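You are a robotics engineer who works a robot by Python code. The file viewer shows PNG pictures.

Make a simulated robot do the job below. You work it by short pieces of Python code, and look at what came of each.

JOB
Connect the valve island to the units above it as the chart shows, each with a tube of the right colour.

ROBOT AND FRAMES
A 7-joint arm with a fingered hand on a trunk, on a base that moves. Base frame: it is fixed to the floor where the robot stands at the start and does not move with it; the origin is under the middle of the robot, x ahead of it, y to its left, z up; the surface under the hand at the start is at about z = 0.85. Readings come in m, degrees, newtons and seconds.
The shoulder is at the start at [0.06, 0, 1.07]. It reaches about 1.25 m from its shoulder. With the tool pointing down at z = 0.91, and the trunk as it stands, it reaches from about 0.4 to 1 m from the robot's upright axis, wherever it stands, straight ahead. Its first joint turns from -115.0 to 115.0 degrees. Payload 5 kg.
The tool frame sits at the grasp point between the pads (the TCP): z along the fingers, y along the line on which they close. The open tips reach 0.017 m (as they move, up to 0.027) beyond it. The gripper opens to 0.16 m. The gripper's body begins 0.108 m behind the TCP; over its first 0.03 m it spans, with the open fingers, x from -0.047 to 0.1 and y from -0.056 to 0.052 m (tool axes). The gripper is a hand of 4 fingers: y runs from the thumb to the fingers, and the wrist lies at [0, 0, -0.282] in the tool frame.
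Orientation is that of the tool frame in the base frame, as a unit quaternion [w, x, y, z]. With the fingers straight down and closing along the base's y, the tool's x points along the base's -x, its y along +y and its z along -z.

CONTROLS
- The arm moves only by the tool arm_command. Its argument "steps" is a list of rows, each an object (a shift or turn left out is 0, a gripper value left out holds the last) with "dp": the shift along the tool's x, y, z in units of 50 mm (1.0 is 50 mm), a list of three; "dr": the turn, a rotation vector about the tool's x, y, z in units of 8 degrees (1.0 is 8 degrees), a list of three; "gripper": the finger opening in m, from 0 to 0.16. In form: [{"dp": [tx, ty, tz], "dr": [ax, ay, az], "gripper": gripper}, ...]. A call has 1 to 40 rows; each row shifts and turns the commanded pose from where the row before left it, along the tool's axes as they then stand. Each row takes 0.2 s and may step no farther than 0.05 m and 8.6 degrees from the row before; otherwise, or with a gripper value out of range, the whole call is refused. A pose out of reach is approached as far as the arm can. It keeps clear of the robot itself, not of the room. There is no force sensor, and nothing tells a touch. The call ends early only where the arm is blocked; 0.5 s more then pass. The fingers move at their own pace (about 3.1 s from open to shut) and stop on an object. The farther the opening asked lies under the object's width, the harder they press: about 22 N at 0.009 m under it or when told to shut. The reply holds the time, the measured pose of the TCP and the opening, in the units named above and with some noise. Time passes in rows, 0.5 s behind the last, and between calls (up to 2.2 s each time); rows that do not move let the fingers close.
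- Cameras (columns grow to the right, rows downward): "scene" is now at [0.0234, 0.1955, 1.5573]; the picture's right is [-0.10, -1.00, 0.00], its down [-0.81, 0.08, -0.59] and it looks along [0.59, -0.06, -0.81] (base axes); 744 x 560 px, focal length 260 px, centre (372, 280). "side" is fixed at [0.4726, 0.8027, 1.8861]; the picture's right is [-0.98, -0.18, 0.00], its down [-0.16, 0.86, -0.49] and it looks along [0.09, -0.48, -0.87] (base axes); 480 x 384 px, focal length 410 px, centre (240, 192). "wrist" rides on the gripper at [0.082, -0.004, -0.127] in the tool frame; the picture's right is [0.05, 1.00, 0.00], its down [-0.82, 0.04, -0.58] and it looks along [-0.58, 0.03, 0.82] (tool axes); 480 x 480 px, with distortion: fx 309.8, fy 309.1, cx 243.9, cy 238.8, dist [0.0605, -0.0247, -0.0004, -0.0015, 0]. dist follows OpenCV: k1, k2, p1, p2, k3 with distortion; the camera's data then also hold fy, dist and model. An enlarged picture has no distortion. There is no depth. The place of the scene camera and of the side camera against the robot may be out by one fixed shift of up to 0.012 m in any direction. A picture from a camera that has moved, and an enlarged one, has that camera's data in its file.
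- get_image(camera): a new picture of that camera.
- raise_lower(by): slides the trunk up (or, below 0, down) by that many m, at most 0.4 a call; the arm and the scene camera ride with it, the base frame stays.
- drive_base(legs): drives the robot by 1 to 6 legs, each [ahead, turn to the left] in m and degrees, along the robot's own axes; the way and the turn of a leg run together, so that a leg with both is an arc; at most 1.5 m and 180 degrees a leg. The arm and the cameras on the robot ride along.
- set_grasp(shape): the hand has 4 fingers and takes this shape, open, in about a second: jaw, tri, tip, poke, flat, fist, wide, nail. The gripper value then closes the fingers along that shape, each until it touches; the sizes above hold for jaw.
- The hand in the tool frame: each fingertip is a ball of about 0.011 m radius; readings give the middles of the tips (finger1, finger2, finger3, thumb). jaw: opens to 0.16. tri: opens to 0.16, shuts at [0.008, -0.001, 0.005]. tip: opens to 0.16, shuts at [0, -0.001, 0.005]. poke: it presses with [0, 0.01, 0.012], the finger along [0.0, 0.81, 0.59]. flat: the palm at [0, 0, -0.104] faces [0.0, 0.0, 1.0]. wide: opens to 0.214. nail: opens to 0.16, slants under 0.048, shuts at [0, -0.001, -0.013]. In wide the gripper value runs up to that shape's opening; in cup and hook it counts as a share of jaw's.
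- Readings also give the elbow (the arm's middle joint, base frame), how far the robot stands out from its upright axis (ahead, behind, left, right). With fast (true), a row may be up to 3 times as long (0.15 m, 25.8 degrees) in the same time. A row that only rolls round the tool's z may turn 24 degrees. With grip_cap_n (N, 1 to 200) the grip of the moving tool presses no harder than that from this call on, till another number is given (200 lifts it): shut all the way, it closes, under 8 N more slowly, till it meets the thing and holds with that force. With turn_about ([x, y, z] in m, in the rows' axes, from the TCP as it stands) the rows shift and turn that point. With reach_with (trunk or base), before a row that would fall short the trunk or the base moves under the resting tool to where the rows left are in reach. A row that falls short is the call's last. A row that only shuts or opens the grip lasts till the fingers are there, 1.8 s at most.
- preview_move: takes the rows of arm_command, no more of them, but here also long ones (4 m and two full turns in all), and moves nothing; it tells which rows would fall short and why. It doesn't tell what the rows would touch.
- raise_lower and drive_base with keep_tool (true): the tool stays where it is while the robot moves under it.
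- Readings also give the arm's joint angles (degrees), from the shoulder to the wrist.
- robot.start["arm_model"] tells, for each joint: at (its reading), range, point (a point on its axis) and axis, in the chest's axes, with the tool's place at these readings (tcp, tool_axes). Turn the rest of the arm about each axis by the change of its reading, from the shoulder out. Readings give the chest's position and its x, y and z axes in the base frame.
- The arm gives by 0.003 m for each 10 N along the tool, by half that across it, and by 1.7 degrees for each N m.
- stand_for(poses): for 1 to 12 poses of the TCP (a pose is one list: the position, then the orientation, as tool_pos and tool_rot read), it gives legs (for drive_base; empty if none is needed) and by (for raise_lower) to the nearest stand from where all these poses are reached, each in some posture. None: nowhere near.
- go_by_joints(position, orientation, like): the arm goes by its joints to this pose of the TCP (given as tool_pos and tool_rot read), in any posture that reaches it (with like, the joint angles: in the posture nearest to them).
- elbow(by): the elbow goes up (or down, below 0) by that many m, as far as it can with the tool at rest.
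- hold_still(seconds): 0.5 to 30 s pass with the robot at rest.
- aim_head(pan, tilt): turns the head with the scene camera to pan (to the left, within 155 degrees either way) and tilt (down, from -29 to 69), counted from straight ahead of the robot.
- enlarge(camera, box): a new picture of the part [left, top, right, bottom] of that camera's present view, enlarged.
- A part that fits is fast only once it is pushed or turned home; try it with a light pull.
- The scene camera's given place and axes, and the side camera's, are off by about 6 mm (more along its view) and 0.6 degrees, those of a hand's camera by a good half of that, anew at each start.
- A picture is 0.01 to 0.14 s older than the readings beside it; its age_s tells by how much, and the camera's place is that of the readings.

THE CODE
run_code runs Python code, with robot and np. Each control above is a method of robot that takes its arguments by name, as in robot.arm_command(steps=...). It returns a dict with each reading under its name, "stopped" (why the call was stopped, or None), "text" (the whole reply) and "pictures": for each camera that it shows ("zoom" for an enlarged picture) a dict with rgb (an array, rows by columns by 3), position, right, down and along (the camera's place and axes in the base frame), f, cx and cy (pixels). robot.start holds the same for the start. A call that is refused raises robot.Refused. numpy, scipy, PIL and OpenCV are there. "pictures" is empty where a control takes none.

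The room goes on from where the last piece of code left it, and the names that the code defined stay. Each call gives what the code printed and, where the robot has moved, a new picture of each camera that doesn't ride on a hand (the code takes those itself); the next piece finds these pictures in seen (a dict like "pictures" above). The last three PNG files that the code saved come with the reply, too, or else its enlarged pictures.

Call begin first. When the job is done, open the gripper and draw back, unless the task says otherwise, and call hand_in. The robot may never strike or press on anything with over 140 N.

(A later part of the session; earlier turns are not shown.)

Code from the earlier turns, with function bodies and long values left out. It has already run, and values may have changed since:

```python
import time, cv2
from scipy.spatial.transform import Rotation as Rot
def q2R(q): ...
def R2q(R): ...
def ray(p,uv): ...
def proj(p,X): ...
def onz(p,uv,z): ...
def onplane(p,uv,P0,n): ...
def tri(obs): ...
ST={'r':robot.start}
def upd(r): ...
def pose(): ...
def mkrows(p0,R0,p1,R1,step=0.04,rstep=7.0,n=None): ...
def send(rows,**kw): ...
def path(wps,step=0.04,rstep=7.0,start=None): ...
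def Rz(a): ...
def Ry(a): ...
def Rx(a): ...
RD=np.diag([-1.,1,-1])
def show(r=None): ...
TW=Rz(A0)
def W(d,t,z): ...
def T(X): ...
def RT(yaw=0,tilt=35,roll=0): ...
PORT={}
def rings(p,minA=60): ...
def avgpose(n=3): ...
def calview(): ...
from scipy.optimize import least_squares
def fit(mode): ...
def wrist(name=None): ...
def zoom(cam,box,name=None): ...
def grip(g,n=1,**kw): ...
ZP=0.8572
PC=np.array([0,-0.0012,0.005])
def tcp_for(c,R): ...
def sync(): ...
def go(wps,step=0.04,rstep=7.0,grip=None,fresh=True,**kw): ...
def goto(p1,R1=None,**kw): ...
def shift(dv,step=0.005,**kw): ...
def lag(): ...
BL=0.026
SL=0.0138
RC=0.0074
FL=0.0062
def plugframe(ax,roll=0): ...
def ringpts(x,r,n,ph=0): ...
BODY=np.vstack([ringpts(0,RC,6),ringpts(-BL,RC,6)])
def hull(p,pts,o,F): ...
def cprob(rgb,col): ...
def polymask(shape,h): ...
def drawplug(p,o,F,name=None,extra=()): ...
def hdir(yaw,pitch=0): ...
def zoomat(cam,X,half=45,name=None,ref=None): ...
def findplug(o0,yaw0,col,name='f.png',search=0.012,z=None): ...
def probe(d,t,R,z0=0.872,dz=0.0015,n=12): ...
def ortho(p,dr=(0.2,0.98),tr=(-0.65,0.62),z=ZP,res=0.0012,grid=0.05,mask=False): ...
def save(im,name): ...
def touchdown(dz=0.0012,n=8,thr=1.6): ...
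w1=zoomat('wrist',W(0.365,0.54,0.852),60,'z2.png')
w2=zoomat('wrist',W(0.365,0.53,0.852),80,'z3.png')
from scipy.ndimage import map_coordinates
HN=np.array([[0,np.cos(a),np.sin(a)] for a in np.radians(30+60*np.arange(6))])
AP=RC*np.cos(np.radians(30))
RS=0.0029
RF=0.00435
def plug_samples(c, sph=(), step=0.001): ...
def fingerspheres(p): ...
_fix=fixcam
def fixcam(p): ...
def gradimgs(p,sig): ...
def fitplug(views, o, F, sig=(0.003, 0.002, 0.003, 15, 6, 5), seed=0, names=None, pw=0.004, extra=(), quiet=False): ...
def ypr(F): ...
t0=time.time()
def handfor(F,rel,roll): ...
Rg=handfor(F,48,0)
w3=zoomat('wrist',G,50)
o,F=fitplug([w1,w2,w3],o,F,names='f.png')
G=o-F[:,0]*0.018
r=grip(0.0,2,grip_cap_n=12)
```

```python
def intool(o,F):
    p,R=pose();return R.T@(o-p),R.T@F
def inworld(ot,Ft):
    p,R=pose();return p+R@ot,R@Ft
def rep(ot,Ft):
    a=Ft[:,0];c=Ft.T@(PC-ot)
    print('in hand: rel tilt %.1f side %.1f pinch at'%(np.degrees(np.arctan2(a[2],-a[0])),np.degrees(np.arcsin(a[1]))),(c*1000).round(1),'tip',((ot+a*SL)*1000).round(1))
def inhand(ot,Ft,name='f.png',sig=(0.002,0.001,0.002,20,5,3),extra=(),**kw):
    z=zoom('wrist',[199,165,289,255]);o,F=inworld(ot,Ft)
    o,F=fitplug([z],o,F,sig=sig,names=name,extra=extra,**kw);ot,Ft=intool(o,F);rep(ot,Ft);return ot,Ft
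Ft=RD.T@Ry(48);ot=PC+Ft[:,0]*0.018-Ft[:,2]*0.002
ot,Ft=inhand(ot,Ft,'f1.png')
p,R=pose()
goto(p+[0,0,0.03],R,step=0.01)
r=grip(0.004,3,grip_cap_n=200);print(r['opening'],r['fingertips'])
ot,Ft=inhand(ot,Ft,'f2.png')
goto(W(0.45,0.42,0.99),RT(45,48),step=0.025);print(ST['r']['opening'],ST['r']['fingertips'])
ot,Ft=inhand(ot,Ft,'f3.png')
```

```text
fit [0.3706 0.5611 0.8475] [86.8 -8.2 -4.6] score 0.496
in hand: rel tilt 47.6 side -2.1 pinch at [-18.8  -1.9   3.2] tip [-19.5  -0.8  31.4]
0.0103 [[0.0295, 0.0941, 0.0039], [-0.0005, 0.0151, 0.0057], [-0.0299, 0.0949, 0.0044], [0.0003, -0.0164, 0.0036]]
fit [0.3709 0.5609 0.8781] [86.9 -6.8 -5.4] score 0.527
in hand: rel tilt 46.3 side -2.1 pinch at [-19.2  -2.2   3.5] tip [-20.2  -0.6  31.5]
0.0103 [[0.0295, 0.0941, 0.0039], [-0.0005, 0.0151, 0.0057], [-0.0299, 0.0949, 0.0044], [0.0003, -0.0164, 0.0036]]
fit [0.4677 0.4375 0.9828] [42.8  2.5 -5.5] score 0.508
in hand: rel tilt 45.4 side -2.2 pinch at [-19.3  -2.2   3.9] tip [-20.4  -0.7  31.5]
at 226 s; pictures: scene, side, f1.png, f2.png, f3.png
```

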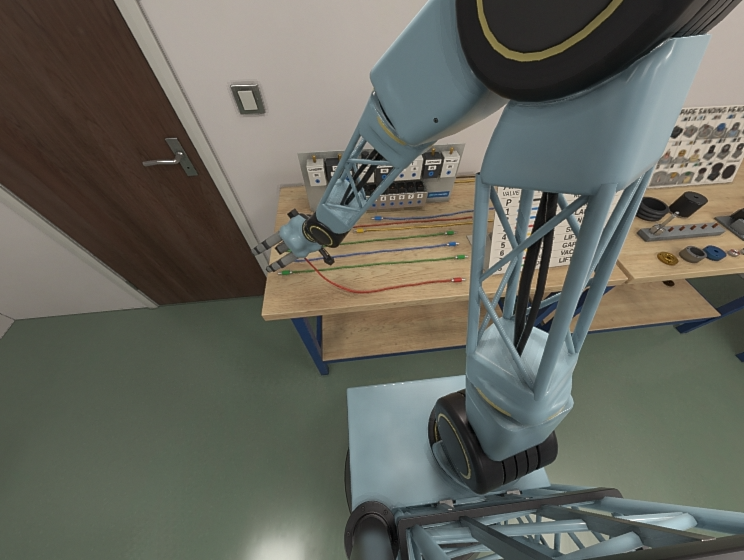

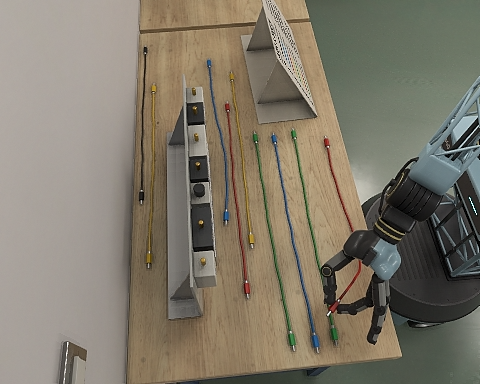

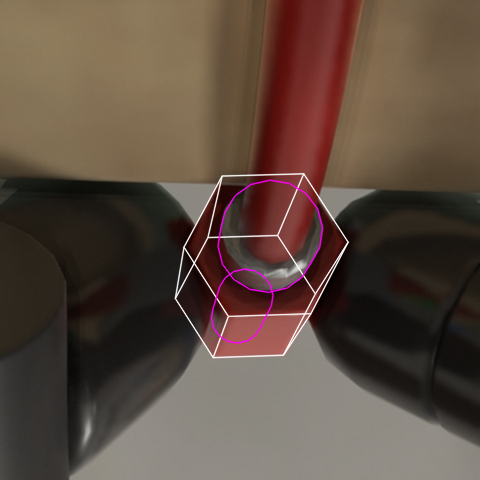

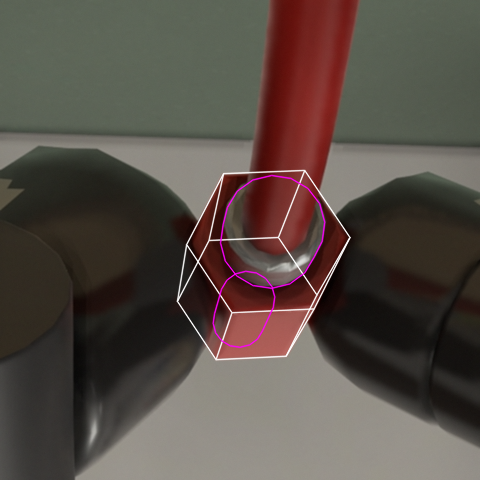

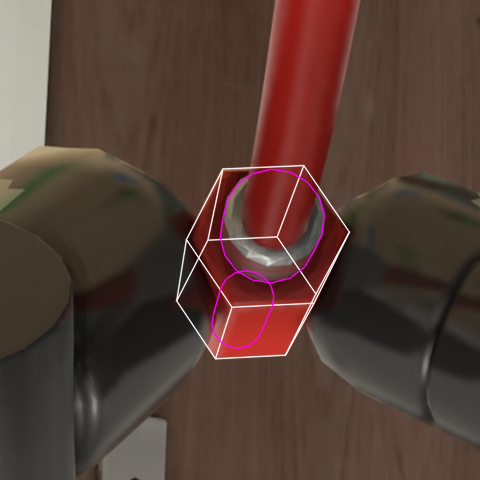

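```python
NRM=TW[:,0]
def handpose(ot,Ft,tip,roll=0,dyaw=0,dpitch=0):
    a=Ft[:,0];y=np.array([0,1.,0])-a*a[1];y/=np.linalg.norm(y);B=np.stack([a,y,np.cross(a,y)],1)
    R=plugframe(hdir(dyaw,dpitch))@Rx(roll)@B.T
    return tip-R@(ot+a*SL),R
k='SANDER'
p1,R1=handpose(ot,Ft,PORT[k]-NRM*0.08);p2,R2=handpose(ot,Ft,PORT[k]-NRM*0.015)
go([(p1,R1)],step=0.02,rstep=5);goto(p2,R2,step=0.015);show();print(lag())
ot,Ft=inhand(ot,Ft,'f.png',extra=[PORT[k]])
wv=wrist('w.png')
zs=zoomat('side',PORT[k]-NRM*0.02,32,'z1.png')
```

```text
clock 232.6; tool_pos [0.5343, 0.5034, 1.0263]; tool_rot [0.383, -0.147, 0.91, 0.063]; opening 0.0099; joint angles [-7.7, 26.7, 25.1, 108.2, 94.0, -27.3, -172.4]; elbow [0.1303, 0.136, 1.4973]; chest position [-0.1604, -0.0002, 1.0708]; 
(array([-0.2316,  0.8282,  3.0655]), array([ 0.1277, -0.2545, -0.0949]))
fit [0.6773 0.3347 1.0187] [ 0.7  2.6 -4.7] score 0.530
in hand: rel tilt 43.1 side -1.5 pinch at [-19.7  -2.1   4.9] tip [-21.   -0.4  31.6]
at 233 s; pictures: scene, side, f.png, w.png, z1.png
```

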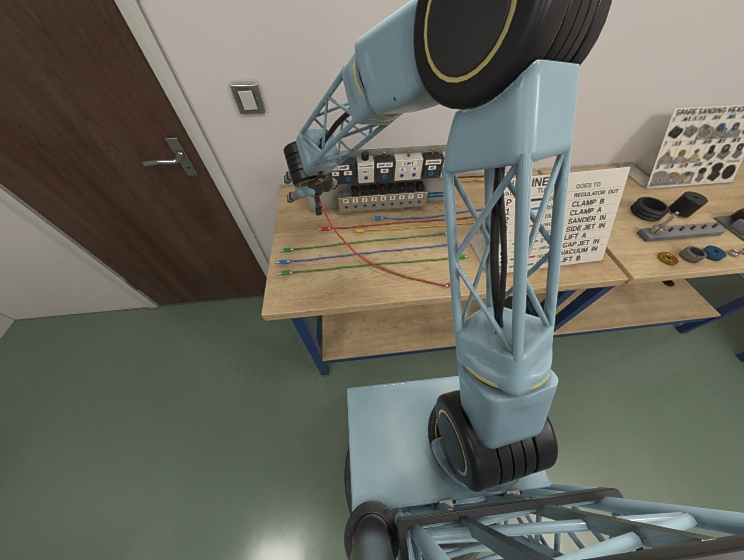

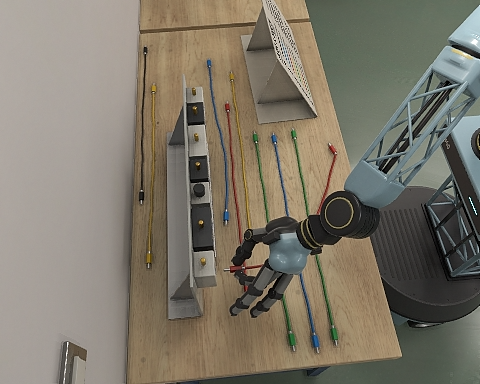

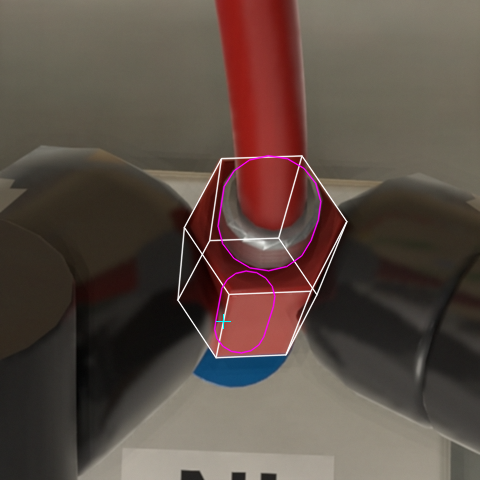

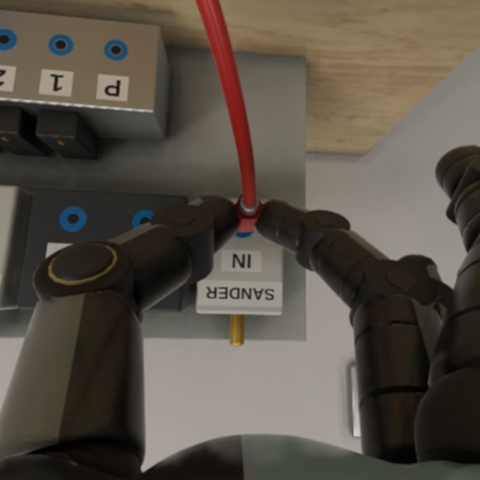

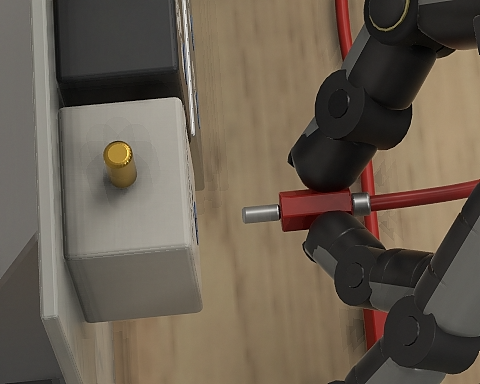

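```python
print(ST['r']['text'])
p,R=pose();goto(p-NRM*0.02,R,step=0.01)
r=upd(robot.raise_lower(by=0.12,keep_tool=True));show()
ot,Ft=inhand(ot,Ft,None)
p2,R2=handpose(ot,Ft,PORT[k]-NRM*0.006);goto(p2,R2,step=0.01);show();print(lag())
ot,Ft=inhand(ot,Ft,'f.png',extra=[PORT[k]])
def camcorr(verbose=True):
    # shift of the true tool place against its reading, from the rings in view
    wv=wrist();obs=[]
    for x0,y0 in ((0,0),(0,130),(0,260),(160,0),(160,260),(320,0),(320,130),(320,260),(160,130)):
        pr={k:proj(wv,X) for k,X in PORT.items()}
        if not any(x0+8<u<x0+152 and y0+8<v<y0+152 for u,v in pr.values()): continue
        z=zoom('wrist',[x0,y0,x0+160,y0+160])
        for c,ax in rings(z,500):
            dd={k:np.linalg.norm(proj(z,X)-c) for k,X in PORT.items()};k=min(dd,key=dd.get)
            if dd[k]<max(ax)*0.5: obs.append((k,z,c))
    def res(x):
        o=[]
        for k,z,c in obs:
            X=PORT[k]-x/1000;o+=list((proj(z,X)-c)*((X-z['position'])@z['along'])/z['f']*1000/0.3)
        return np.r_[o,x/1.2]
    s=least_squares(res,np.zeros(3),loss='soft_l1')
    if verbose: print('rings',[k for k,_,_ in obs],'corr',T(s.x).round(2),'res',(np.abs(s.fun[:-3]).mean()*0.3).round(2) if obs else None)
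    return s.x/1000
cc=camcorr();o,F=inworld(ot,Ft);print('tip-port',(T(o+cc+F[:,0]*SL-PORT[k])*1000).round(1))
zs=zoomat('side',PORT[k]-NRM*0.02,32,'z1.png')
```

```text
clock: 232.6
tool_pos: [0.5343, 0.5034, 1.0263]
tool_rot: [0.383, -0.147, 0.91, 0.063]
opening: 0.0099
shape: tip
fingertips: [[0.0295, 0.0941, 0.0039], [0.0003, 0.0142, 0.0046], [-0.0299, 0.0949, 0.0044], [0.0003, -0.0164, 0.0036]]
joint angles: [-7.7, 26.7, 25.1, 108.2, 94.0, -27.3, -172.4]
elbow: [0.1303, 0.136, 1.4973]
joints allow a turn about the tool's z of: [340.0, 0.0]
trunk travel left (down, up): [-0.425, 0.565]
robot x, y, heading: [-0.1616, -0.0039, 15.7]
stands out: [0.842, 0.31, 0.404, 0.35]
chest position: [-0.1604, -0.0002, 1.0708]
chest axes: [[0.9622, 0.2722, -0.0001], [-0.2722, 0.9622, 0.0001], [0.0002, 0.0, 1.0]]
head pan, tilt: [-5.5, 54.0]
clock 237.0; tool_pos [0.5144, 0.4965, 1.0236]; tool_rot [0.383, -0.147, 0.91, 0.063]; opening 0.0031; joint angles [-9.1, 35.4, 24.1, 113.9, 66.9, -31.0, -144.5]; elbow [0.1799, 0.1653, 1.5748]; chest position [-0.1602, 0.0002, 1.1895]; 
fit [0.6571 0.3353 1.0206] [ 4.8 -8.  31. ] score 0.261
in hand: rel tilt 53.6 side 2.6 pinch at [-20.6  -3.4  -1.9] tip [-23.1   2.3  30.6]
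clock 238.0; tool_pos [0.5412, 0.5059, 1.0163]; tool_rot [0.444, -0.109, 0.888, 0.052]; opening 0.0031; joint angles [-11.3, 39.9, 23.6, 112.1, 58.6, -41.4, -134.1]; elbow [0.2007, 0.1903, 1.5482]; chest position [-0.1603, -0.0001, 1.1895]; 
(array([-0.2365,  1.124 ,  1.126 ]), array([-0.2305,  0.55  ,  0.24  ]))
fit [0.6864 0.3359 1.0157] [ 5.4 -2.7 17.9] score 0.331
in hand: rel tilt 55.8 side 7.8 pinch at [-21.4  -2.1  -2.9] tip [-22.4   4.6  31.8]
rings ['P', '1', 'CLAMPB'] corr [-0.33 -0.09 -0.04] res 0.06
tip-port [-6.   3.4 -0.6]
at 238 s; pictures: scene, side, f.png, z1.png
```

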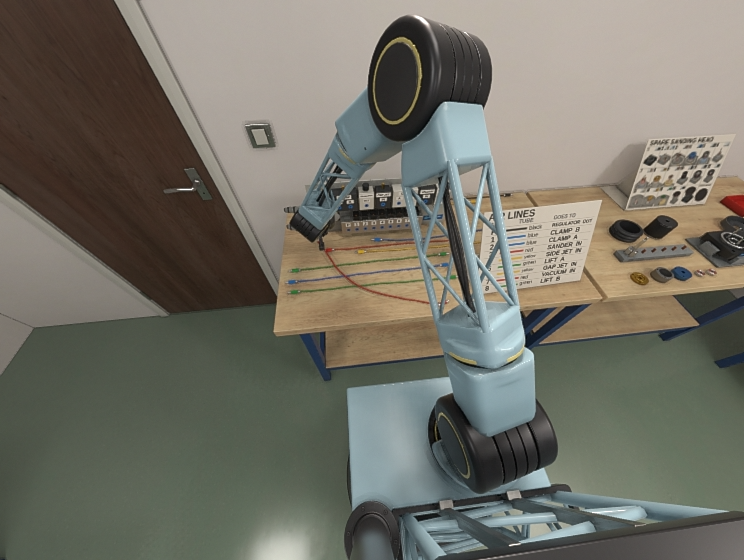

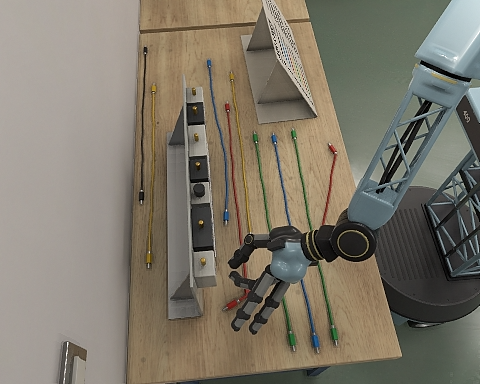

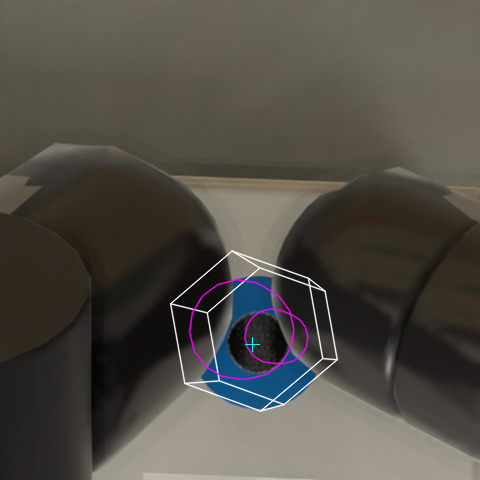

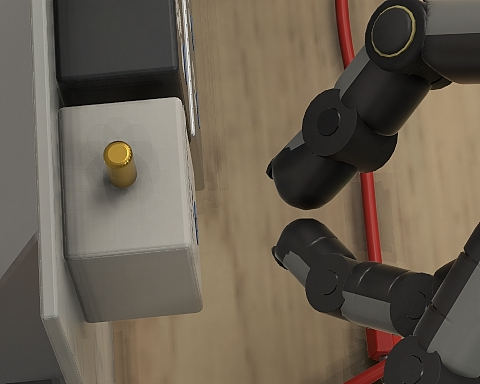

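```python
zf=zoom('wrist',[199,165,289,255]);p,R=pose()
print([proj(zf,p+R@np.array(f)).round(0) for f in ST['r']['fingertips']],ST['r']['fingertips'])
ZF=zf
go([(p-NRM*0.08,R),(W(0.52,0.33,1.12),R)],grip=0.03)
r=upd(robot.go_by_joints(position=list(W(0.52,0.33,1.13)),orientation=R2q(RT(0,0)),like=[-15,20,0,90,0,70,-70]));show()
r=upd(robot.raise_lower(by=-0.15,keep_tool=True));show()
goto(W(0.52,0.30,1.13),RT(0,-22),grip=0.16);show();wm1=wrist();save(ortho(wm1,(0.25,0.8),(-0.02,0.6),res=0.001),'m1.png')
zoom('side',[150,100,400,384],'z1.png')
```

```text
[array([1911.,  157.]), array([380., 299.]), array([1522.,  706.]), array([ 95., 294.])] [[0.0297, 0.1246, -0.0139], [-0.0009, 0.012, 0.0066], [-0.0301, 0.1247, -0.0135], [0.0002, -0.0149, 0.004]]
clock 244.2; tool_pos [0.407, 0.4605, 1.1301]; tool_rot [-0.001, -0.141, 0.99, 0.0]; opening 0.0294; joint angles [-19.2, 26.8, 8.2, 95.1, -4.3, 58.5, -61.6]; elbow [0.1117, 0.1709, 1.618]; chest position [-0.1603, 0.0002, 1.1897]; 
clock 247.0; tool_pos [0.4067, 0.461, 1.1306]; tool_rot [-0.001, -0.141, 0.99, 0.0]; opening 0.0294; joint angles [-18.0, 21.4, 10.0, 83.8, -3.7, 75.1, -62.1]; elbow [0.0783, 0.145, 1.4903]; chest position [-0.1603, 0.0, 1.0397]; 
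clock 248.5; tool_pos [0.4156, 0.4345, 1.129]; tool_rot [-0.19, -0.14, 0.971, -0.028]; opening 0.1083; joint angles [-13.7, 32.7, 10.8, 68.9, 2.6, 99.3, -66.8]; elbow [0.1612, 0.1723, 1.4391]; chest position [-0.1599, 0.0002, 1.0397];
at 249 s; pictures: scene, side, m1.png, z1.png
```

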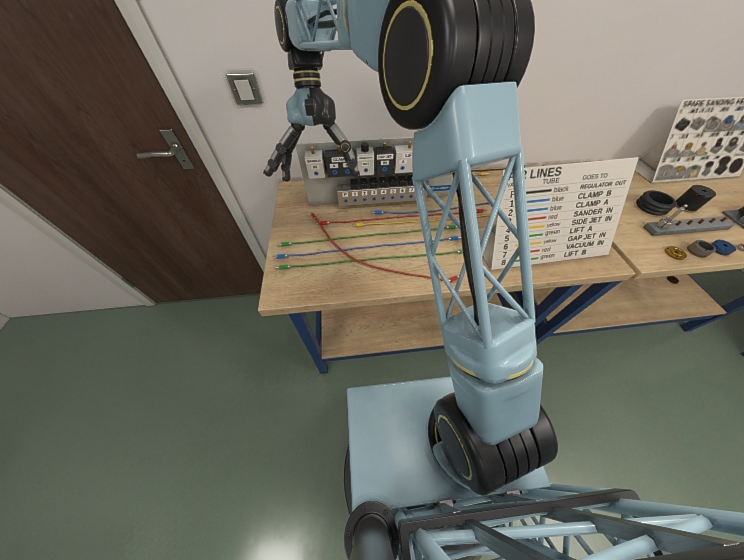

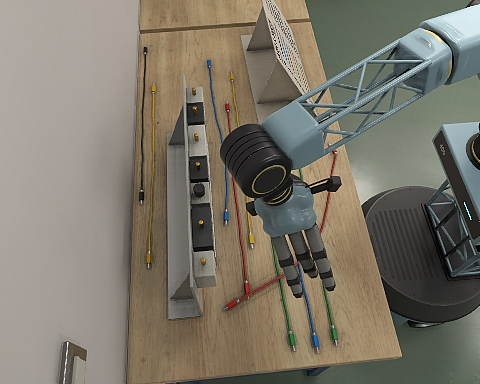

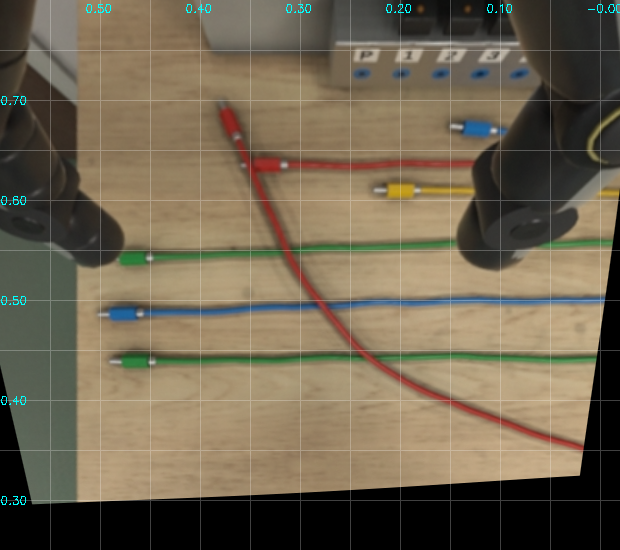

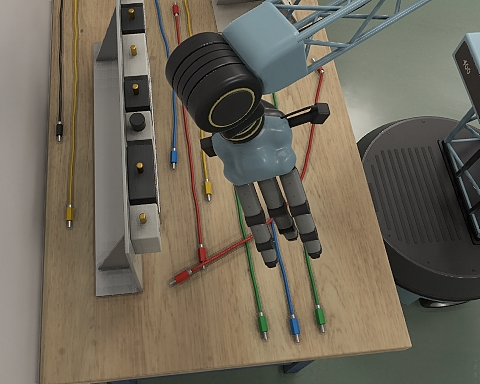

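```python
X=W(0.68,0.37,0.865)
goto(W(0.62,0.38,0.98),RT(-10,10),grip=0.05);w1=zoomat('wrist',X,45)
goto(W(0.62,0.36,0.93),RT(45,40));w2=zoomat('wrist',X,45);show()
save(np.hstack([w1['rgb'],w2['rgb']]),'z1.png')
o,F=fitplug([w1,w2],W(0.685,0.374,0.865),plugframe(hdir(22,0)),sig=(0.005,0.004,0.006,20,8,5),names='f.png',pw=0.002)
```

```text
clock 253.6; tool_pos [0.4943, 0.5193, 0.9323]; tool_rot [0.298, -0.482, 0.806, 0.172]; opening 0.0502; joint angles [12.3, 33.9, 39.5, 109.9, -18.4, 6.5, -103.2]; elbow [0.2032, 0.0634, 1.4357]; chest position [-0.1602, 0.0, 1.0398]; 
fit [0.6877 0.3745 0.8565] [23.6 -7.6  1. ] score 0.416
at 254 s; pictures: scene, side, z1.png, f.png
```

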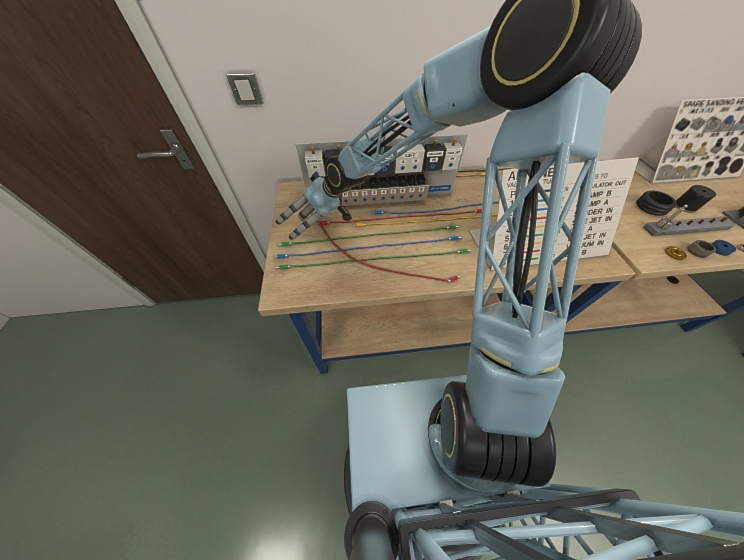

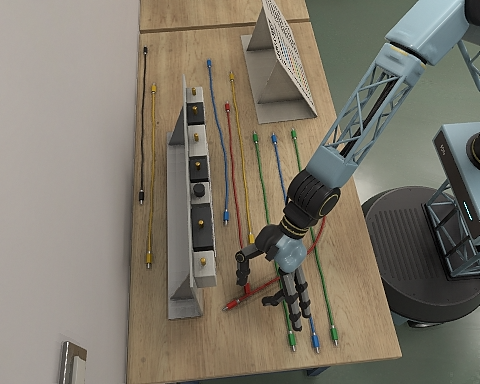

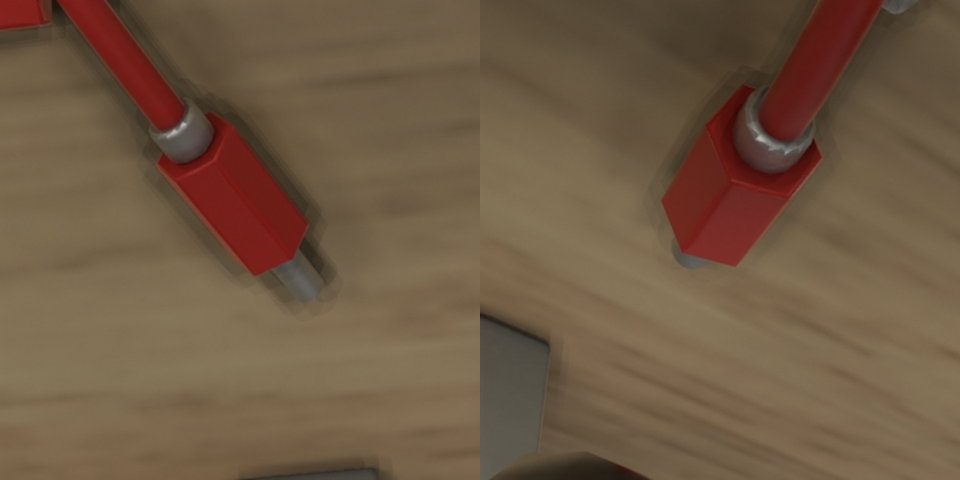

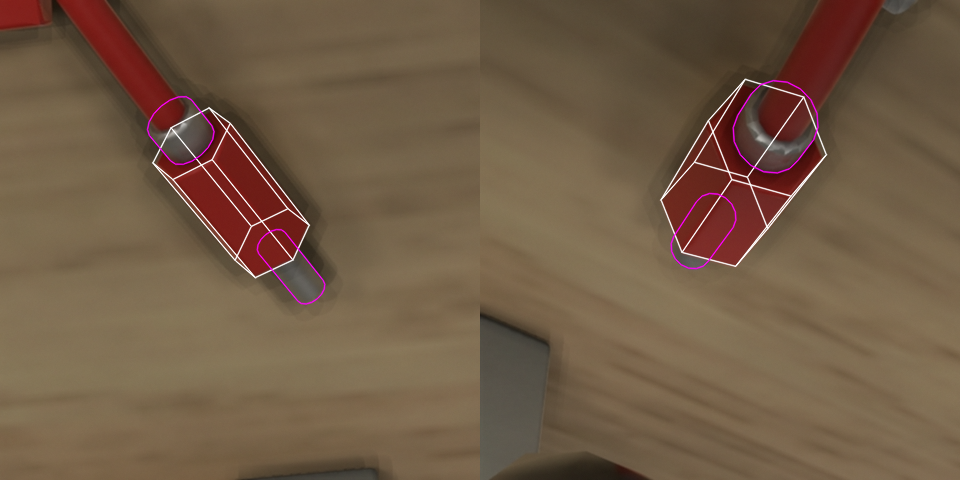

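```python
go([(W(0.58,0.33,1.02),RT(10,25)),(W(0.62,0.14,1.17),RT(0,35))],grip=0.013);grip(0.013,2);show()
zf=zoom('wrist',[189,155,299,265]);p,R=pose();f=np.array(ST['r']['fingertips'])
g=cv2.GaussianBlur(zf['rgb'].astype(np.float32).mean(-1),(0,0),1.0)
im=zf['rgb'].copy();BALL={}
for i,r0,a0,a1 in ((1,0.011,110,225),(3,0.012,-45,55)):
    X=p+R@f[i];c=proj(zf,X);dist=(X-zf['position'])@zf['along'];rp=r0*zf['f']/dist;pts=[]
    for a in np.radians(np.arange(a0,a1,3)):
        s=np.arange(rp-25,rp+25,0.25);u=c[0]+s*np.cos(a);v=c[1]+s*np.sin(a)
        pr=map_coordinates(g,[v-0.5,u-0.5],order=1);j=np.argmax(np.gradient(pr));pts.append((u[j],v[j]))
    pts=np.array(pts);s=least_squares(lambda x:np.linalg.norm(pts-x[:2],axis=1)-x[2],[c[0],c[1],rp],loss='soft_l1')
    print(i,f[i],c.round(1),round(rp,1),s.x.round(1),'r mm',s.x[2]*dist/zf['f']*1000,np.abs(s.fun).mean())
    o_,d_=ray(zf,s.x[:2]);BALL[i]=R.T@(o_+d_*((X-o_)@d_)-p);print(BALL[i])
    cv2.circle(im,(int(s.x[0]),int(s.x[1])),int(s.x[2]),(0,255,0),1);cv2.drawMarker(im,(int(c[0]),int(c[1])),(255,255,0))
save(im,'z1.png')
goto(W(0.64,0.14,0.97),RT(0,40));show()
def ringpos():
    z=zoom('wrist',[150,60,310,220]);rs=rings(z,500);p,R=pose();o=[]
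    for c,ax in rs:
        dd={k:np.linalg.norm(proj(z,X)-c) for k,X in PORT.items()};k=min(dd,key=dd.get)
        o.append(PORT[k]-onplane(z,c,PORT[k],NRM))
    return p+np.mean(o,0)
b=ringpos();c0=ST['cmd'][0].copy();p0=pose()[0]
for dv in [(0,0,.0005)]*4+[(0,.0005,0)]*4+[(0,-.001,-.001)]*2:
    shift(W(*dv));print((T(ST['cmd'][0]-c0)*1000).round(1),(T(pose()[0]-p0)*1000).round(1),(T(ringpos()-b)*1000).round(1))
```

```text
clock 258.6; tool_pos [0.5573, 0.3073, 1.1685]; tool_rot [0.298, -0.131, 0.945, 0.043]; opening 0.0116; joint angles [-8.1, 8.4, 2.4, 103.1, -10.7, 34.4, -72.8]; elbow [0.0002, 0.0656, 1.5269]; chest position [-0.1604, 0.0001, 1.0396]; 
1 [0.     0.0168 0.0069] [395.9 282.1] 94.8 [394.1 280.3  89. ] r mm 10.329032905732815 0.47692459158473427
[0.0002 0.0166 0.007 ]
3 [ 0.     -0.0202  0.0042] [ 74.1 282.7] 105.5 [ 82.7 279.  109.7] r mm 12.471636121958593 0.8396384983221878
[ 0.0003 -0.0192  0.0045]
clock 260.1; tool_pos [0.5744, 0.3111, 0.9705]; tool_rot [0.336, -0.135, 0.931, 0.052]; opening 0.0116; joint angles [-19.4, 20.6, -11.2, 116.6, -26.4, 4.4, -54.8]; elbow [0.0782, 0.1335, 1.4914]; chest position [-0.1607, 0.0, 1.0397]; 
[0.  0.  0.5] [ 0.4  1.5 -1.1] [ 0.4  0.4 -0.4]
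[0. 0. 1.] [ 0.4  1.5 -1. ] [ 0.4  0.4 -0.3]
[0.  0.  1.5] [-0.6  1.8  0.9] [-0.6  0.4  1.3]
[0. 0. 2.] [-0.2  1.   0.2] [-0.2 -0.5  0.6]
[0.  0.5 2. ] [0.  1.9 0.7] [0.  1.3 0.8]
[0. 1. 2.] [0.  1.6 1.1] [0.  0.7 1.3]
[0.  1.5 2. ] [-1.9  2.8  1.6] [-1.9  2.   1.8]
[0. 2. 2.] [-1.8  2.6  1.5] [-1.8  1.9  1.8]
[0. 1. 1.] [ 0.8  2.5 -1.4] [ 0.8  1.9 -0.2]
[ 0. -0. -0.] [ 1.3  1.4 -0.3] [ 1.3  0.9 -1.8]
at 265 s; pictures: scene, side, z1.png
```

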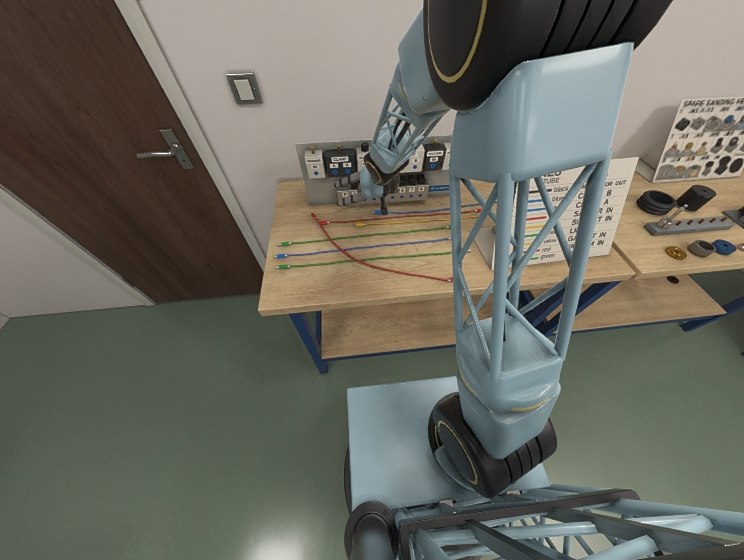

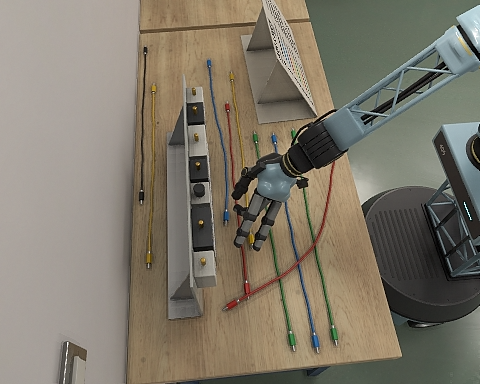

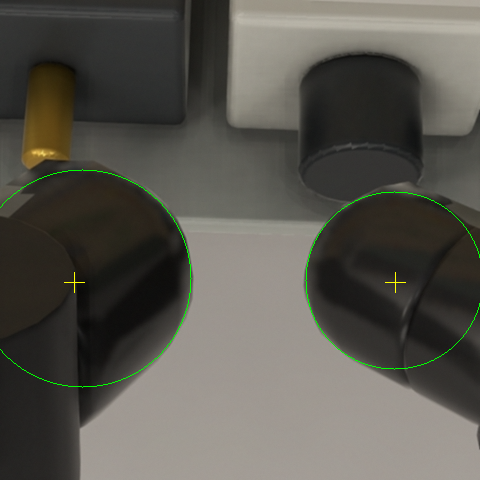

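```python
PC=np.array([0,0.0003,0.0052])
AM=robot.start['arm_model'];AT=np.array(AM['at']);APt=np.array(AM['point']);AAx=np.array(AM['axis']);ARg=np.array(AM['range'])
def fk(q):
    R=np.eye(3);t=np.zeros(3);pts=[];axs=[]
    for i in range(7):
        pts.append(R@APt[i]+t);axs.append(R@AAx[i])
        Ri=Rot.from_rotvec(AAx[i]/np.linalg.norm(AAx[i])*np.radians(q[i]-AT[i])).as_matrix()
        t=R@(APt[i]-Ri@APt[i])+t;R=R@Ri
    return R@np.array(AM['tcp'])+t,R@np.array(AM['tool_axes']).T,np.array(pts),np.array(axs)
def chest():
    r=ST['r'];return np.array(r['chest position']),np.array(r['chest axes']).T
c,C=chest();pp,RR,_,_=fk(ST['r']['joint angles']);print(c+C@pp,pose()[0],np.degrees(Rot.from_matrix((C@RR).T@pose()[1]).magnitude()))
def ik(p,R,q,c,C,it=30,k3=0.0):
    q=np.array(q,float);p=C.T@(p-c);R=C.T@R
    for i in range(it):
        pp,RR,pts,axs=fk(q);e=np.r_[p-pp,Rot.from_matrix(R@RR.T).as_rotvec()*0.3]
        J=np.vstack([np.cross(axs,pp-pts).T,axs.T*0.3]);Jp=J.T@np.linalg.inv(J@J.T+1e-5*np.eye(6))
        dq=Jp@e;nv=np.zeros(7);nv[2]=-k3*np.radians(q[2]);dq+=(np.eye(7)-Jp@J)@nv
        q+=np.degrees(dq)*min(1,0.3/max(abs(dq).max(),1e-9))
        if np.linalg.norm(e)<1e-4 and k3==0: break
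    return q,np.linalg.norm(e)
def simpath(wps,q,c,C,k3=0.2):
    pp,RR,_,_=fk(q);p,R=c+C@pp,C@RR;out=[]
    for p1,R1 in wps:
        rv=Rot.from_matrix(R.T@R1).as_rotvec();n=max(2,int(np.linalg.norm(rv)/0.15),int(np.linalg.norm(p1-p)/0.05));qs=[]
        for s in np.arange(1,n+1)/n:
            q,e=ik(p+(p1-p)*s,R@Rot.from_rotvec(rv*s).as_matrix(),q,c,C,it=4,k3=k3);qs.append(q.copy())
        p,R=p1,R1;qs=np.array(qs);out.append((q.round(0),round(abs(qs[:,5]).min()),round(e,4)))
    return out
wps=[(W(0.5,0.3,0.9),RT(0,0)),(W(0.4,0.55,0.85),RT(90,0)),(W(0.4,0.55,0.85),RT(90,35,25)),(W(0.685,0.244,0.9),RT(0,50,25)),(W(0.685,-0.044,0.9),RT(0,50,25)),(W(0.685,0.33,1.02),RT(0,50,25)),(W(0.685,-0.135,1.02),RT(0,50,25)),(W(0.4,0.2,0.95),RT(-90,30,25)),(W(0.26,0.2,0.85),RT(-180,35,25))]
for bd,bt,zs in [(-0.154,0.045,0.75),(-0.154,0.35,0.9),(-0.2,0.5,0.95),(-0.154,0.045,1.35)]:
    print('base',bd,bt,zs)
    for o_ in simpath(wps,[0,20,0,100,0,60,-88],W(bd,bt,zs),TW): print('  ',o_)
```

```text
[0.5735 0.3131 0.9685] [0.5753 0.3128 0.9702] 0.15868209748911322
base -0.154 0.045 0.75
   (array([-22.,  17.,   2.,  83.,  -1.,  80., -66.]), 63, np.float64(0.0))
   (array([ -43.,   25.,    4.,   78.,   -2.,   78., -133.]), 78, np.float64(0.0))
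   (array([ -27.,   24.,    4.,   88.,   43.,   74., -156.]), 73, np.float64(0.0))
   (array([ -20.,   12.,   -9.,  105.,   40.,   12., -101.]), 12, np.float64(0.0))
   (array([  15.,   13.,   -1.,  103.,   64.,   32., -141.]), 14, np.float64(0.0))
   (array([-24.,  11.,  -5.,  90.,   1.,  24., -59.]), 21, np.float64(0.0))
   (array([  23.,   13.,   -2.,   87.,   51.,   47., -128.]), 24, np.float64(0.0))
   (array([-25.,  -1.,  12., 106., -39.,  79.,  53.]), 25, np.float64(0.0))
   (array([-28.,  12.,  -2., 105.,  -3., 105., 124.]), 84, np.float64(0.0))
base -0.154 0.35 0.9
   (array([  4.,  15.,  -1., 104.,   0.,  61., -95.]), 60, np.float64(0.0))
   (array([ -18.,   12.,    4.,  116.,   -1.,   52., -157.]), 52, np.float64(0.0))
   (array([  -2.,   22.,    2.,  111.,   38.,   73., -188.]), 56, np.float64(0.0))
   (array([  18.,   22.,   -0.,  111.,   92.,   30., -175.]), 30, np.float64(0.0))
   (array([  38.,   36.,   -3.,   88.,   71.,   50., -165.]), 34, np.float64(0.0))
   (array([  11.,   13.,    2.,  107.,   69.,   25., -144.]), 25, np.float64(0.0))
   (array([  44.,   38.,   -2.,   68.,   59.,   61., -148.]), 29, np.float64(0.0))
   (array([  5.,  -6.,   4., 131., -49.,  40.,  40.]), 11, np.float64(0.0))
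   (array([  4.,  16.,  -2., 122., -24.,  79., 104.]), 47, np.float64(0.0))
base -0.2 0.5 0.95
   (array([  16.,   25.,   -1.,   96.,    1.,   59., -108.]), 59, np.float64(0.0))
   (array([  -1.,   16.,    5.,  118.,   -2.,   46., -173.]), 46, np.float64(0.0))
   (array([  12.,   31.,    3.,  105.,   30.,   77., -197.]), 53, np.float64(0.0))
   (array([  28.,   35.,   -0.,   97.,   83.,   38., -172.]), 38, np.float64(0.0))
   (array([  44.,   54.,   -3.,   59.,   64.,   58., -156.]), 42, np.float64(0.0))
   (array([  23.,   24.,    2.,   98.,   71.,   34., -154.]), 34, np.float64(0.0))
   (array([  49.,   73.,   -3.,    6.,   53.,   80., -128.]), 38, np.float64(0.0014))
   (array([  29.,  113.,  -10., -105.,  -14.,  138.,  -29.]), 88, np.float64(0.0))
   (array([ 21., 123.,  -2., -92., -86., 150.,  -0.]), 139, np.float64(0.0))
base -0.154 0.045 1.35
   (array([-23.,  56.,  -0., 103.,   0.,  22., -67.]), 22, np.float64(0.0))
   (array([ -39.,   65.,   10.,   90.,  -20.,   27., -119.]), 21, np.float64(0.0))
   (array([  -3.,   79.,   38.,   89.,    7.,   27., -163.]), 23, np.float64(0.0001))
   (array([  20.,   77.,   38.,  107.,    3.,  -45., -107.]), 1, np.float64(0.0005))
   (array([ 27.,  67.,  13., 105., -39., -40., -64.]), 40, np.float64(0.0001))
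   (array([-18.,  53.,   3., 110.,   2., -38., -62.]), 38, np.float64(0.0))
   (array([ 24.,  54.,  -0., 107., -57., -43., -39.]), 39, np.float64(0.0))
   (array([-32.,  52.,   6., 125.,  93., -43., -53.]), 43, np.float64(0.0))
   (array([-22.,  66.,   4., 107., 170., -50., -47.]), 44, np.float64(0.0))
at 265 s; pictures: none, as the robot has not moved
```

```python
goto(W(0.56,0.2,1.05),RT(0,10),grip=0.12);show()
r=upd(robot.raise_lower(by=-0.34,keep_tool=True));show()
goto(W(0.60,0.26,1.0),RT(-20,40));show();w1=zoomat('wrist',W(0.71,0.2,0.965),90)
goto(W(0.60,0.16,0.94),RT(15,45));show();w2=zoomat('wrist',W(0.71,0.2,0.965),90)
save(np.hstack([w1['rgb'],w2['rgb']]),'z1.png')
```

```text
clock 266.8; tool_pos [0.48, 0.3498, 1.049]; tool_rot [0.088, -0.137, 0.987, 0.009]; opening 0.099; joint angles [-9.4, 18.1, 7.2, 99.7, -6.6, 52.9, -70.4]; elbow [0.073, 0.109, 1.4994]; chest position [-0.1599, 0.0015, 1.0402]; 
clock 272.5; tool_pos [0.4797, 0.3498, 1.0504]; tool_rot [0.088, -0.137, 0.987, 0.01]; opening 0.1176; joint angles [-11.1, 17.3, 6.2, 57.7, -5.0, 95.4, -74.0]; elbow [0.0652, 0.1056, 1.1668]; chest position [-0.1594, 0.0007, 0.7039]; 
clock 274.1; tool_pos [0.5027, 0.4177, 1.0006]; tool_rot [0.339, 0.032, 0.94, -0.011]; opening 0.1176; joint angles [-25.1, 10.3, 4.0, 81.4, -33.1, 63.7, -33.0]; elbow [-0.0026, 0.1045, 1.1869]; chest position [-0.1594, 0.0007, 0.704]; 
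clock 275.7; tool_pos [0.532, 0.3198, 0.9386]; tool_rot [0.371, -0.254, 0.888, 0.103]; opening 0.1176; joint angles [-8.7, 0.4, -1.2, 102.9, 10.8, 32.2, -105.3]; elbow [-0.0585, 0.0351, 1.2009]; chest position [-0.1594, 0.0008, 0.7039];
at 276 s; pictures: scene, side, z1.png
```

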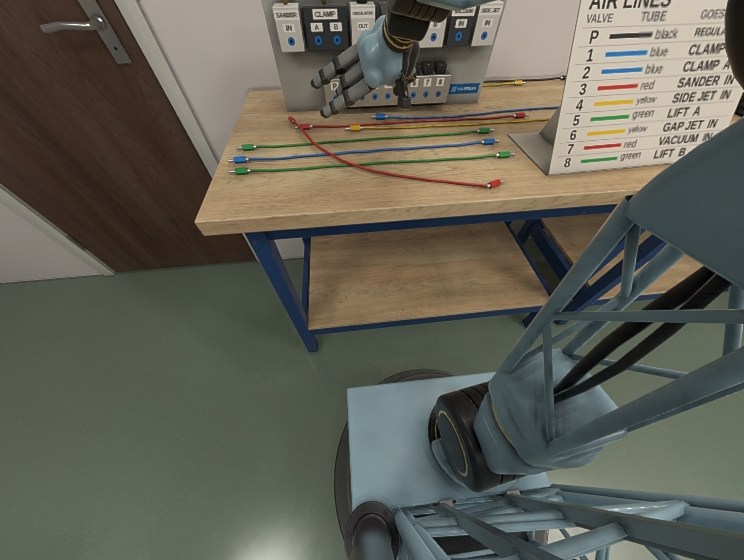

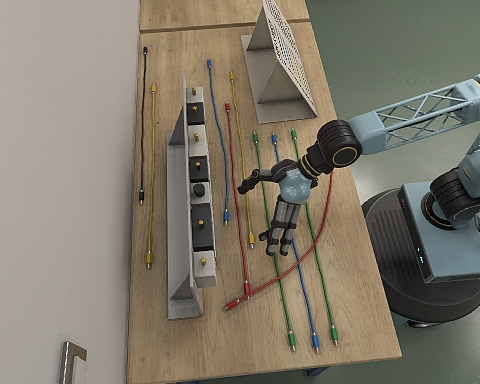

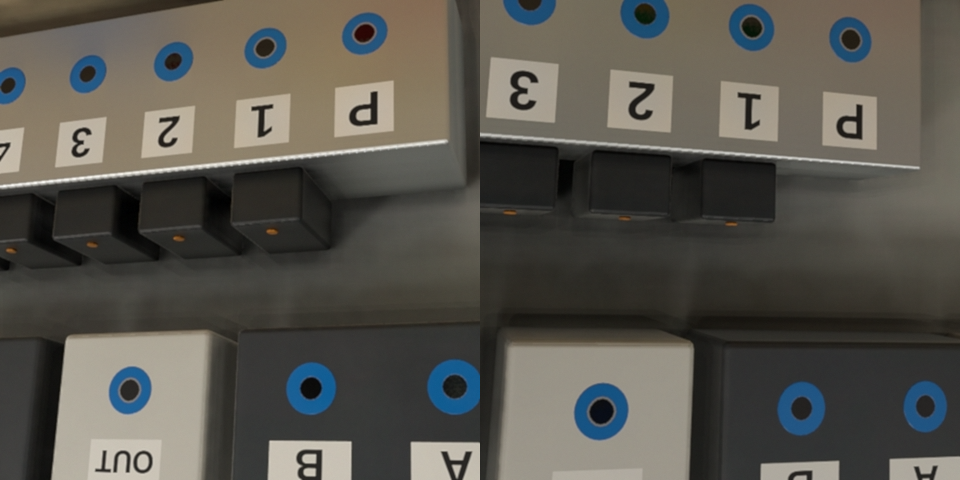

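```python
for nm,a,b in [('island top corner',(447,140),(919-480,167)),('coil top front',(302,200),(775-480,221)),('coil bot front',(304,167),(775-480,165)),('reg bottom',(225,335),(692-480,342)),('P',(364,32),(850-480,39))]:
    X,e=tri([(w1,a),(w2,b)]);print(nm,T(X),np.round(e,4))
upd(robot.aim_head(pan=0,tilt=28))
NC=np.array([0,-0.0003,0])
def nailpick(o0,yaw0,col,flip=False,name='f.png',zt=0.8485,opening=0.026,hover=0.06,roll=0,cap=5,lift=0.03,search=0.012):
    # from a hover above the plug, in the nail shape
    Rn=RT(yaw0+(180 if flip else 0),0,roll);c=o0-hdir(yaw0)*0.013;c[2]=0.85
    goto(c+[0,0,hover],Rn,grip=opening,grip_cap_n=200)
    if ST['r']['shape']!='nail': upd(robot.set_grasp(shape='nail'));grip(opening,2)
    o,yaw=findplug(o0,yaw0,col,name,search=search)
    return o,yaw
def naildown(o,yaw,flip=False,zt=0.8478,roll=0,cap=5,lift=0.03,back=0.013):
    Rn=RT(yaw+(180 if flip else 0),0,roll);c=o-hdir(yaw)*back-Rn@NC;c[2]=zt
    go([(c+[0,0,0.02],Rn)]);go([(c+[0,0,0.004],Rn)],step=0.008);shift([0,0,-0.004],step=0.002)
    l=lag()[0];r=grip(0.0,2,grip_cap_n=cap);o1=r['opening']
    shift([0,0,lift],step=0.008);print('nail pick: lag',l.round(1),'opening',o1,ST['r']['opening'])
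goto(W(0.60,0.33,0.99),RT(15,10),grip=0.03)
upd(robot.set_grasp(shape='nail'));grip(0.026,2)
go([(W(0.62,0.38,0.93),RT(23.6,0))]);show()
o,yaw=findplug(W(0.6877,0.3745,ZP),23.6,'red')
```

```text
island top corner [0.7084 0.2709 0.9371] [0.0002 0.0002]
coil top front [0.7117 0.2207 0.955 ] [0.0029 0.0029]
coil bot front [0.7157 0.2206 0.9388] [0.0001 0.0001]
reg bottom [0.7163 0.1939 0.9965] [0.0001 0.0001]
P [0.7073 0.2437 0.895 ] [0.0001 0.0001]
clock 286.0; tool_pos [0.4886, 0.5383, 0.9326]; tool_rot [-0.002, -0.342, 0.94, -0.002]; opening 0.0263; joint angles [-23.8, 40.3, 5.4, 35.0, -3.8, 105.1, -87.2]; elbow [0.1657, 0.2438, 1.0524]; chest position [-0.1606, 0.0003, 0.7011]; 
plug red [0.6535 0.3581 0.8572] yaw 33.4 score -0.13
at 286 s; pictures: scene, side, f.png
```

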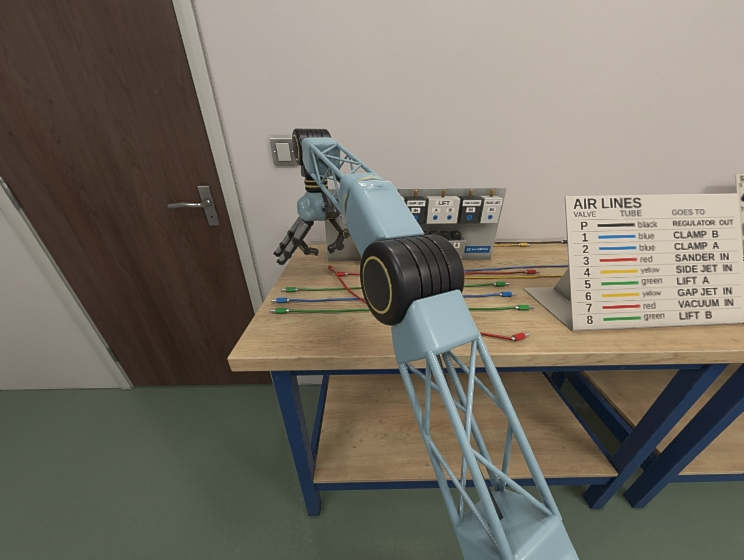

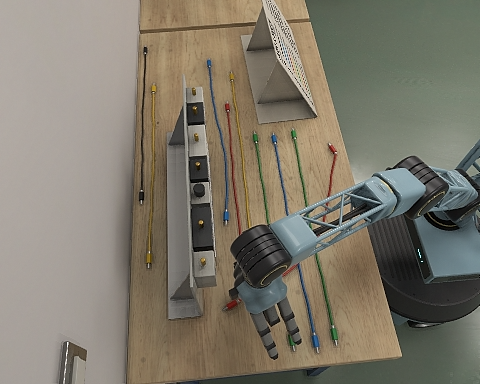

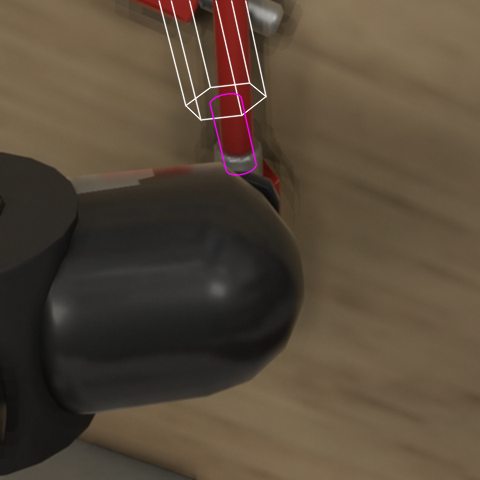

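```python
goto(W(0.55,0.33,0.97),RT(10,0))
r=upd(robot.raise_lower(by=0.1,keep_tool=True))
go([(W(0.42,0.05,0.98),RT(-50,0)),(W(0.36,-0.07,0.94),RT(-80,0))]);show()
wm1=wrist();save(ortho(wm1,(0.26,0.5),(-0.24,0.04),res=0.0006,grid=0.025),'m1.png')
```

```text
clock 292.5; tool_pos [0.3639, 0.0339, 0.9396]; tool_rot [0.002, 0.527, 0.85, 0.0]; opening 0.0263; joint angles [-3.3, -4.0, -15.9, 109.0, -1.2, 74.7, -23.0]; elbow [-0.0958, 0.0067, 1.3004]; chest position [-0.162, 0.0002, 0.8];
at 292 s; pictures: scene, side, m1.png
```

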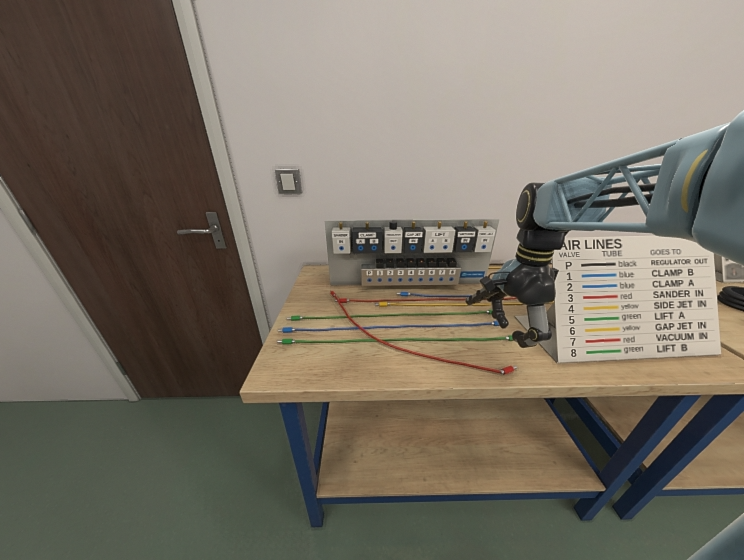

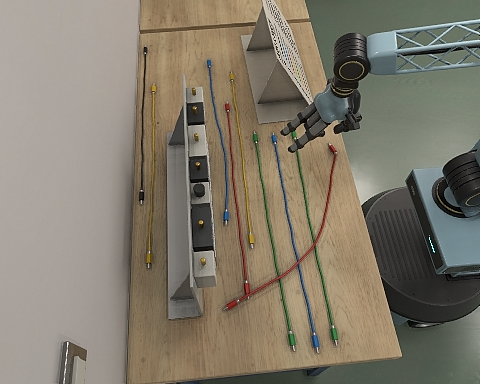

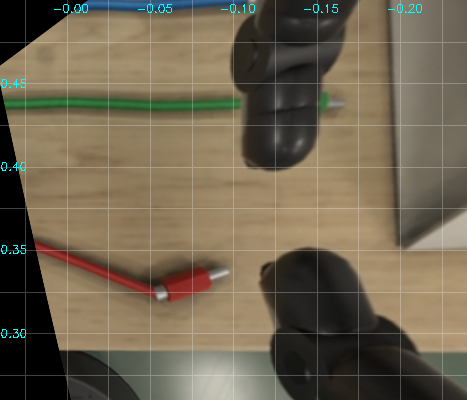

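```python
o,yaw=nailpick(W(0.333,-0.085,ZP),-70,'red',roll=3)
naildown(o,yaw,roll=3)
go([(W(0.31,0.0,0.885),RT(-120,0)),(W(0.29,0.08,0.88),RT(-180,0)),(W(0.245,0.09,0.865),RT(-180,0)),(W(0.245,0.09,0.84),RT(-180,10))],step=0.02);show()
print(ST['r']['opening'])
r=grip(0.034,2,grip_cap_n=200)
w0=zoom('wrist',[174,130,314,270],'z1.png')
goto(W(0.24,0.09,0.90),RT(-180,10),step=0.015);show()
w1=zoomat('wrist',W(0.24,0.09,0.84),60,'z2.png')
```

```text
plug red [ 0.3333 -0.083   0.8572] yaw -71.2 score 0.86
nail pick: lag [0.1 1.4 1.7] opening 0.0078 0.0062
clock 305.3; tool_pos [0.258, 0.1585, 0.8786]; tool_rot [0.003, 0.99, 0.141, 0.0]; opening 0.0062; joint angles [-20.5, -11.5, -12.6, 123.9, -2.9, 67.4, 98.7]; elbow [-0.1444, -0.0264, 1.2993]; chest position [-0.1607, -0.0008, 0.8]; 
0.0062
clock 308.4; tool_pos [0.2565, 0.1578, 0.8784]; tool_rot [0.002, 0.991, 0.137, 0.001]; opening 0.0341; joint angles [-20.4, -11.6, -12.5, 124.1, -2.9, 67.4, 99.3]; elbow [-0.1467, -0.0254, 1.2989]; chest position [-0.1608, -0.0008, 0.8];
at 309 s; pictures: scene, side, f.png, z1.png, z2.png
```

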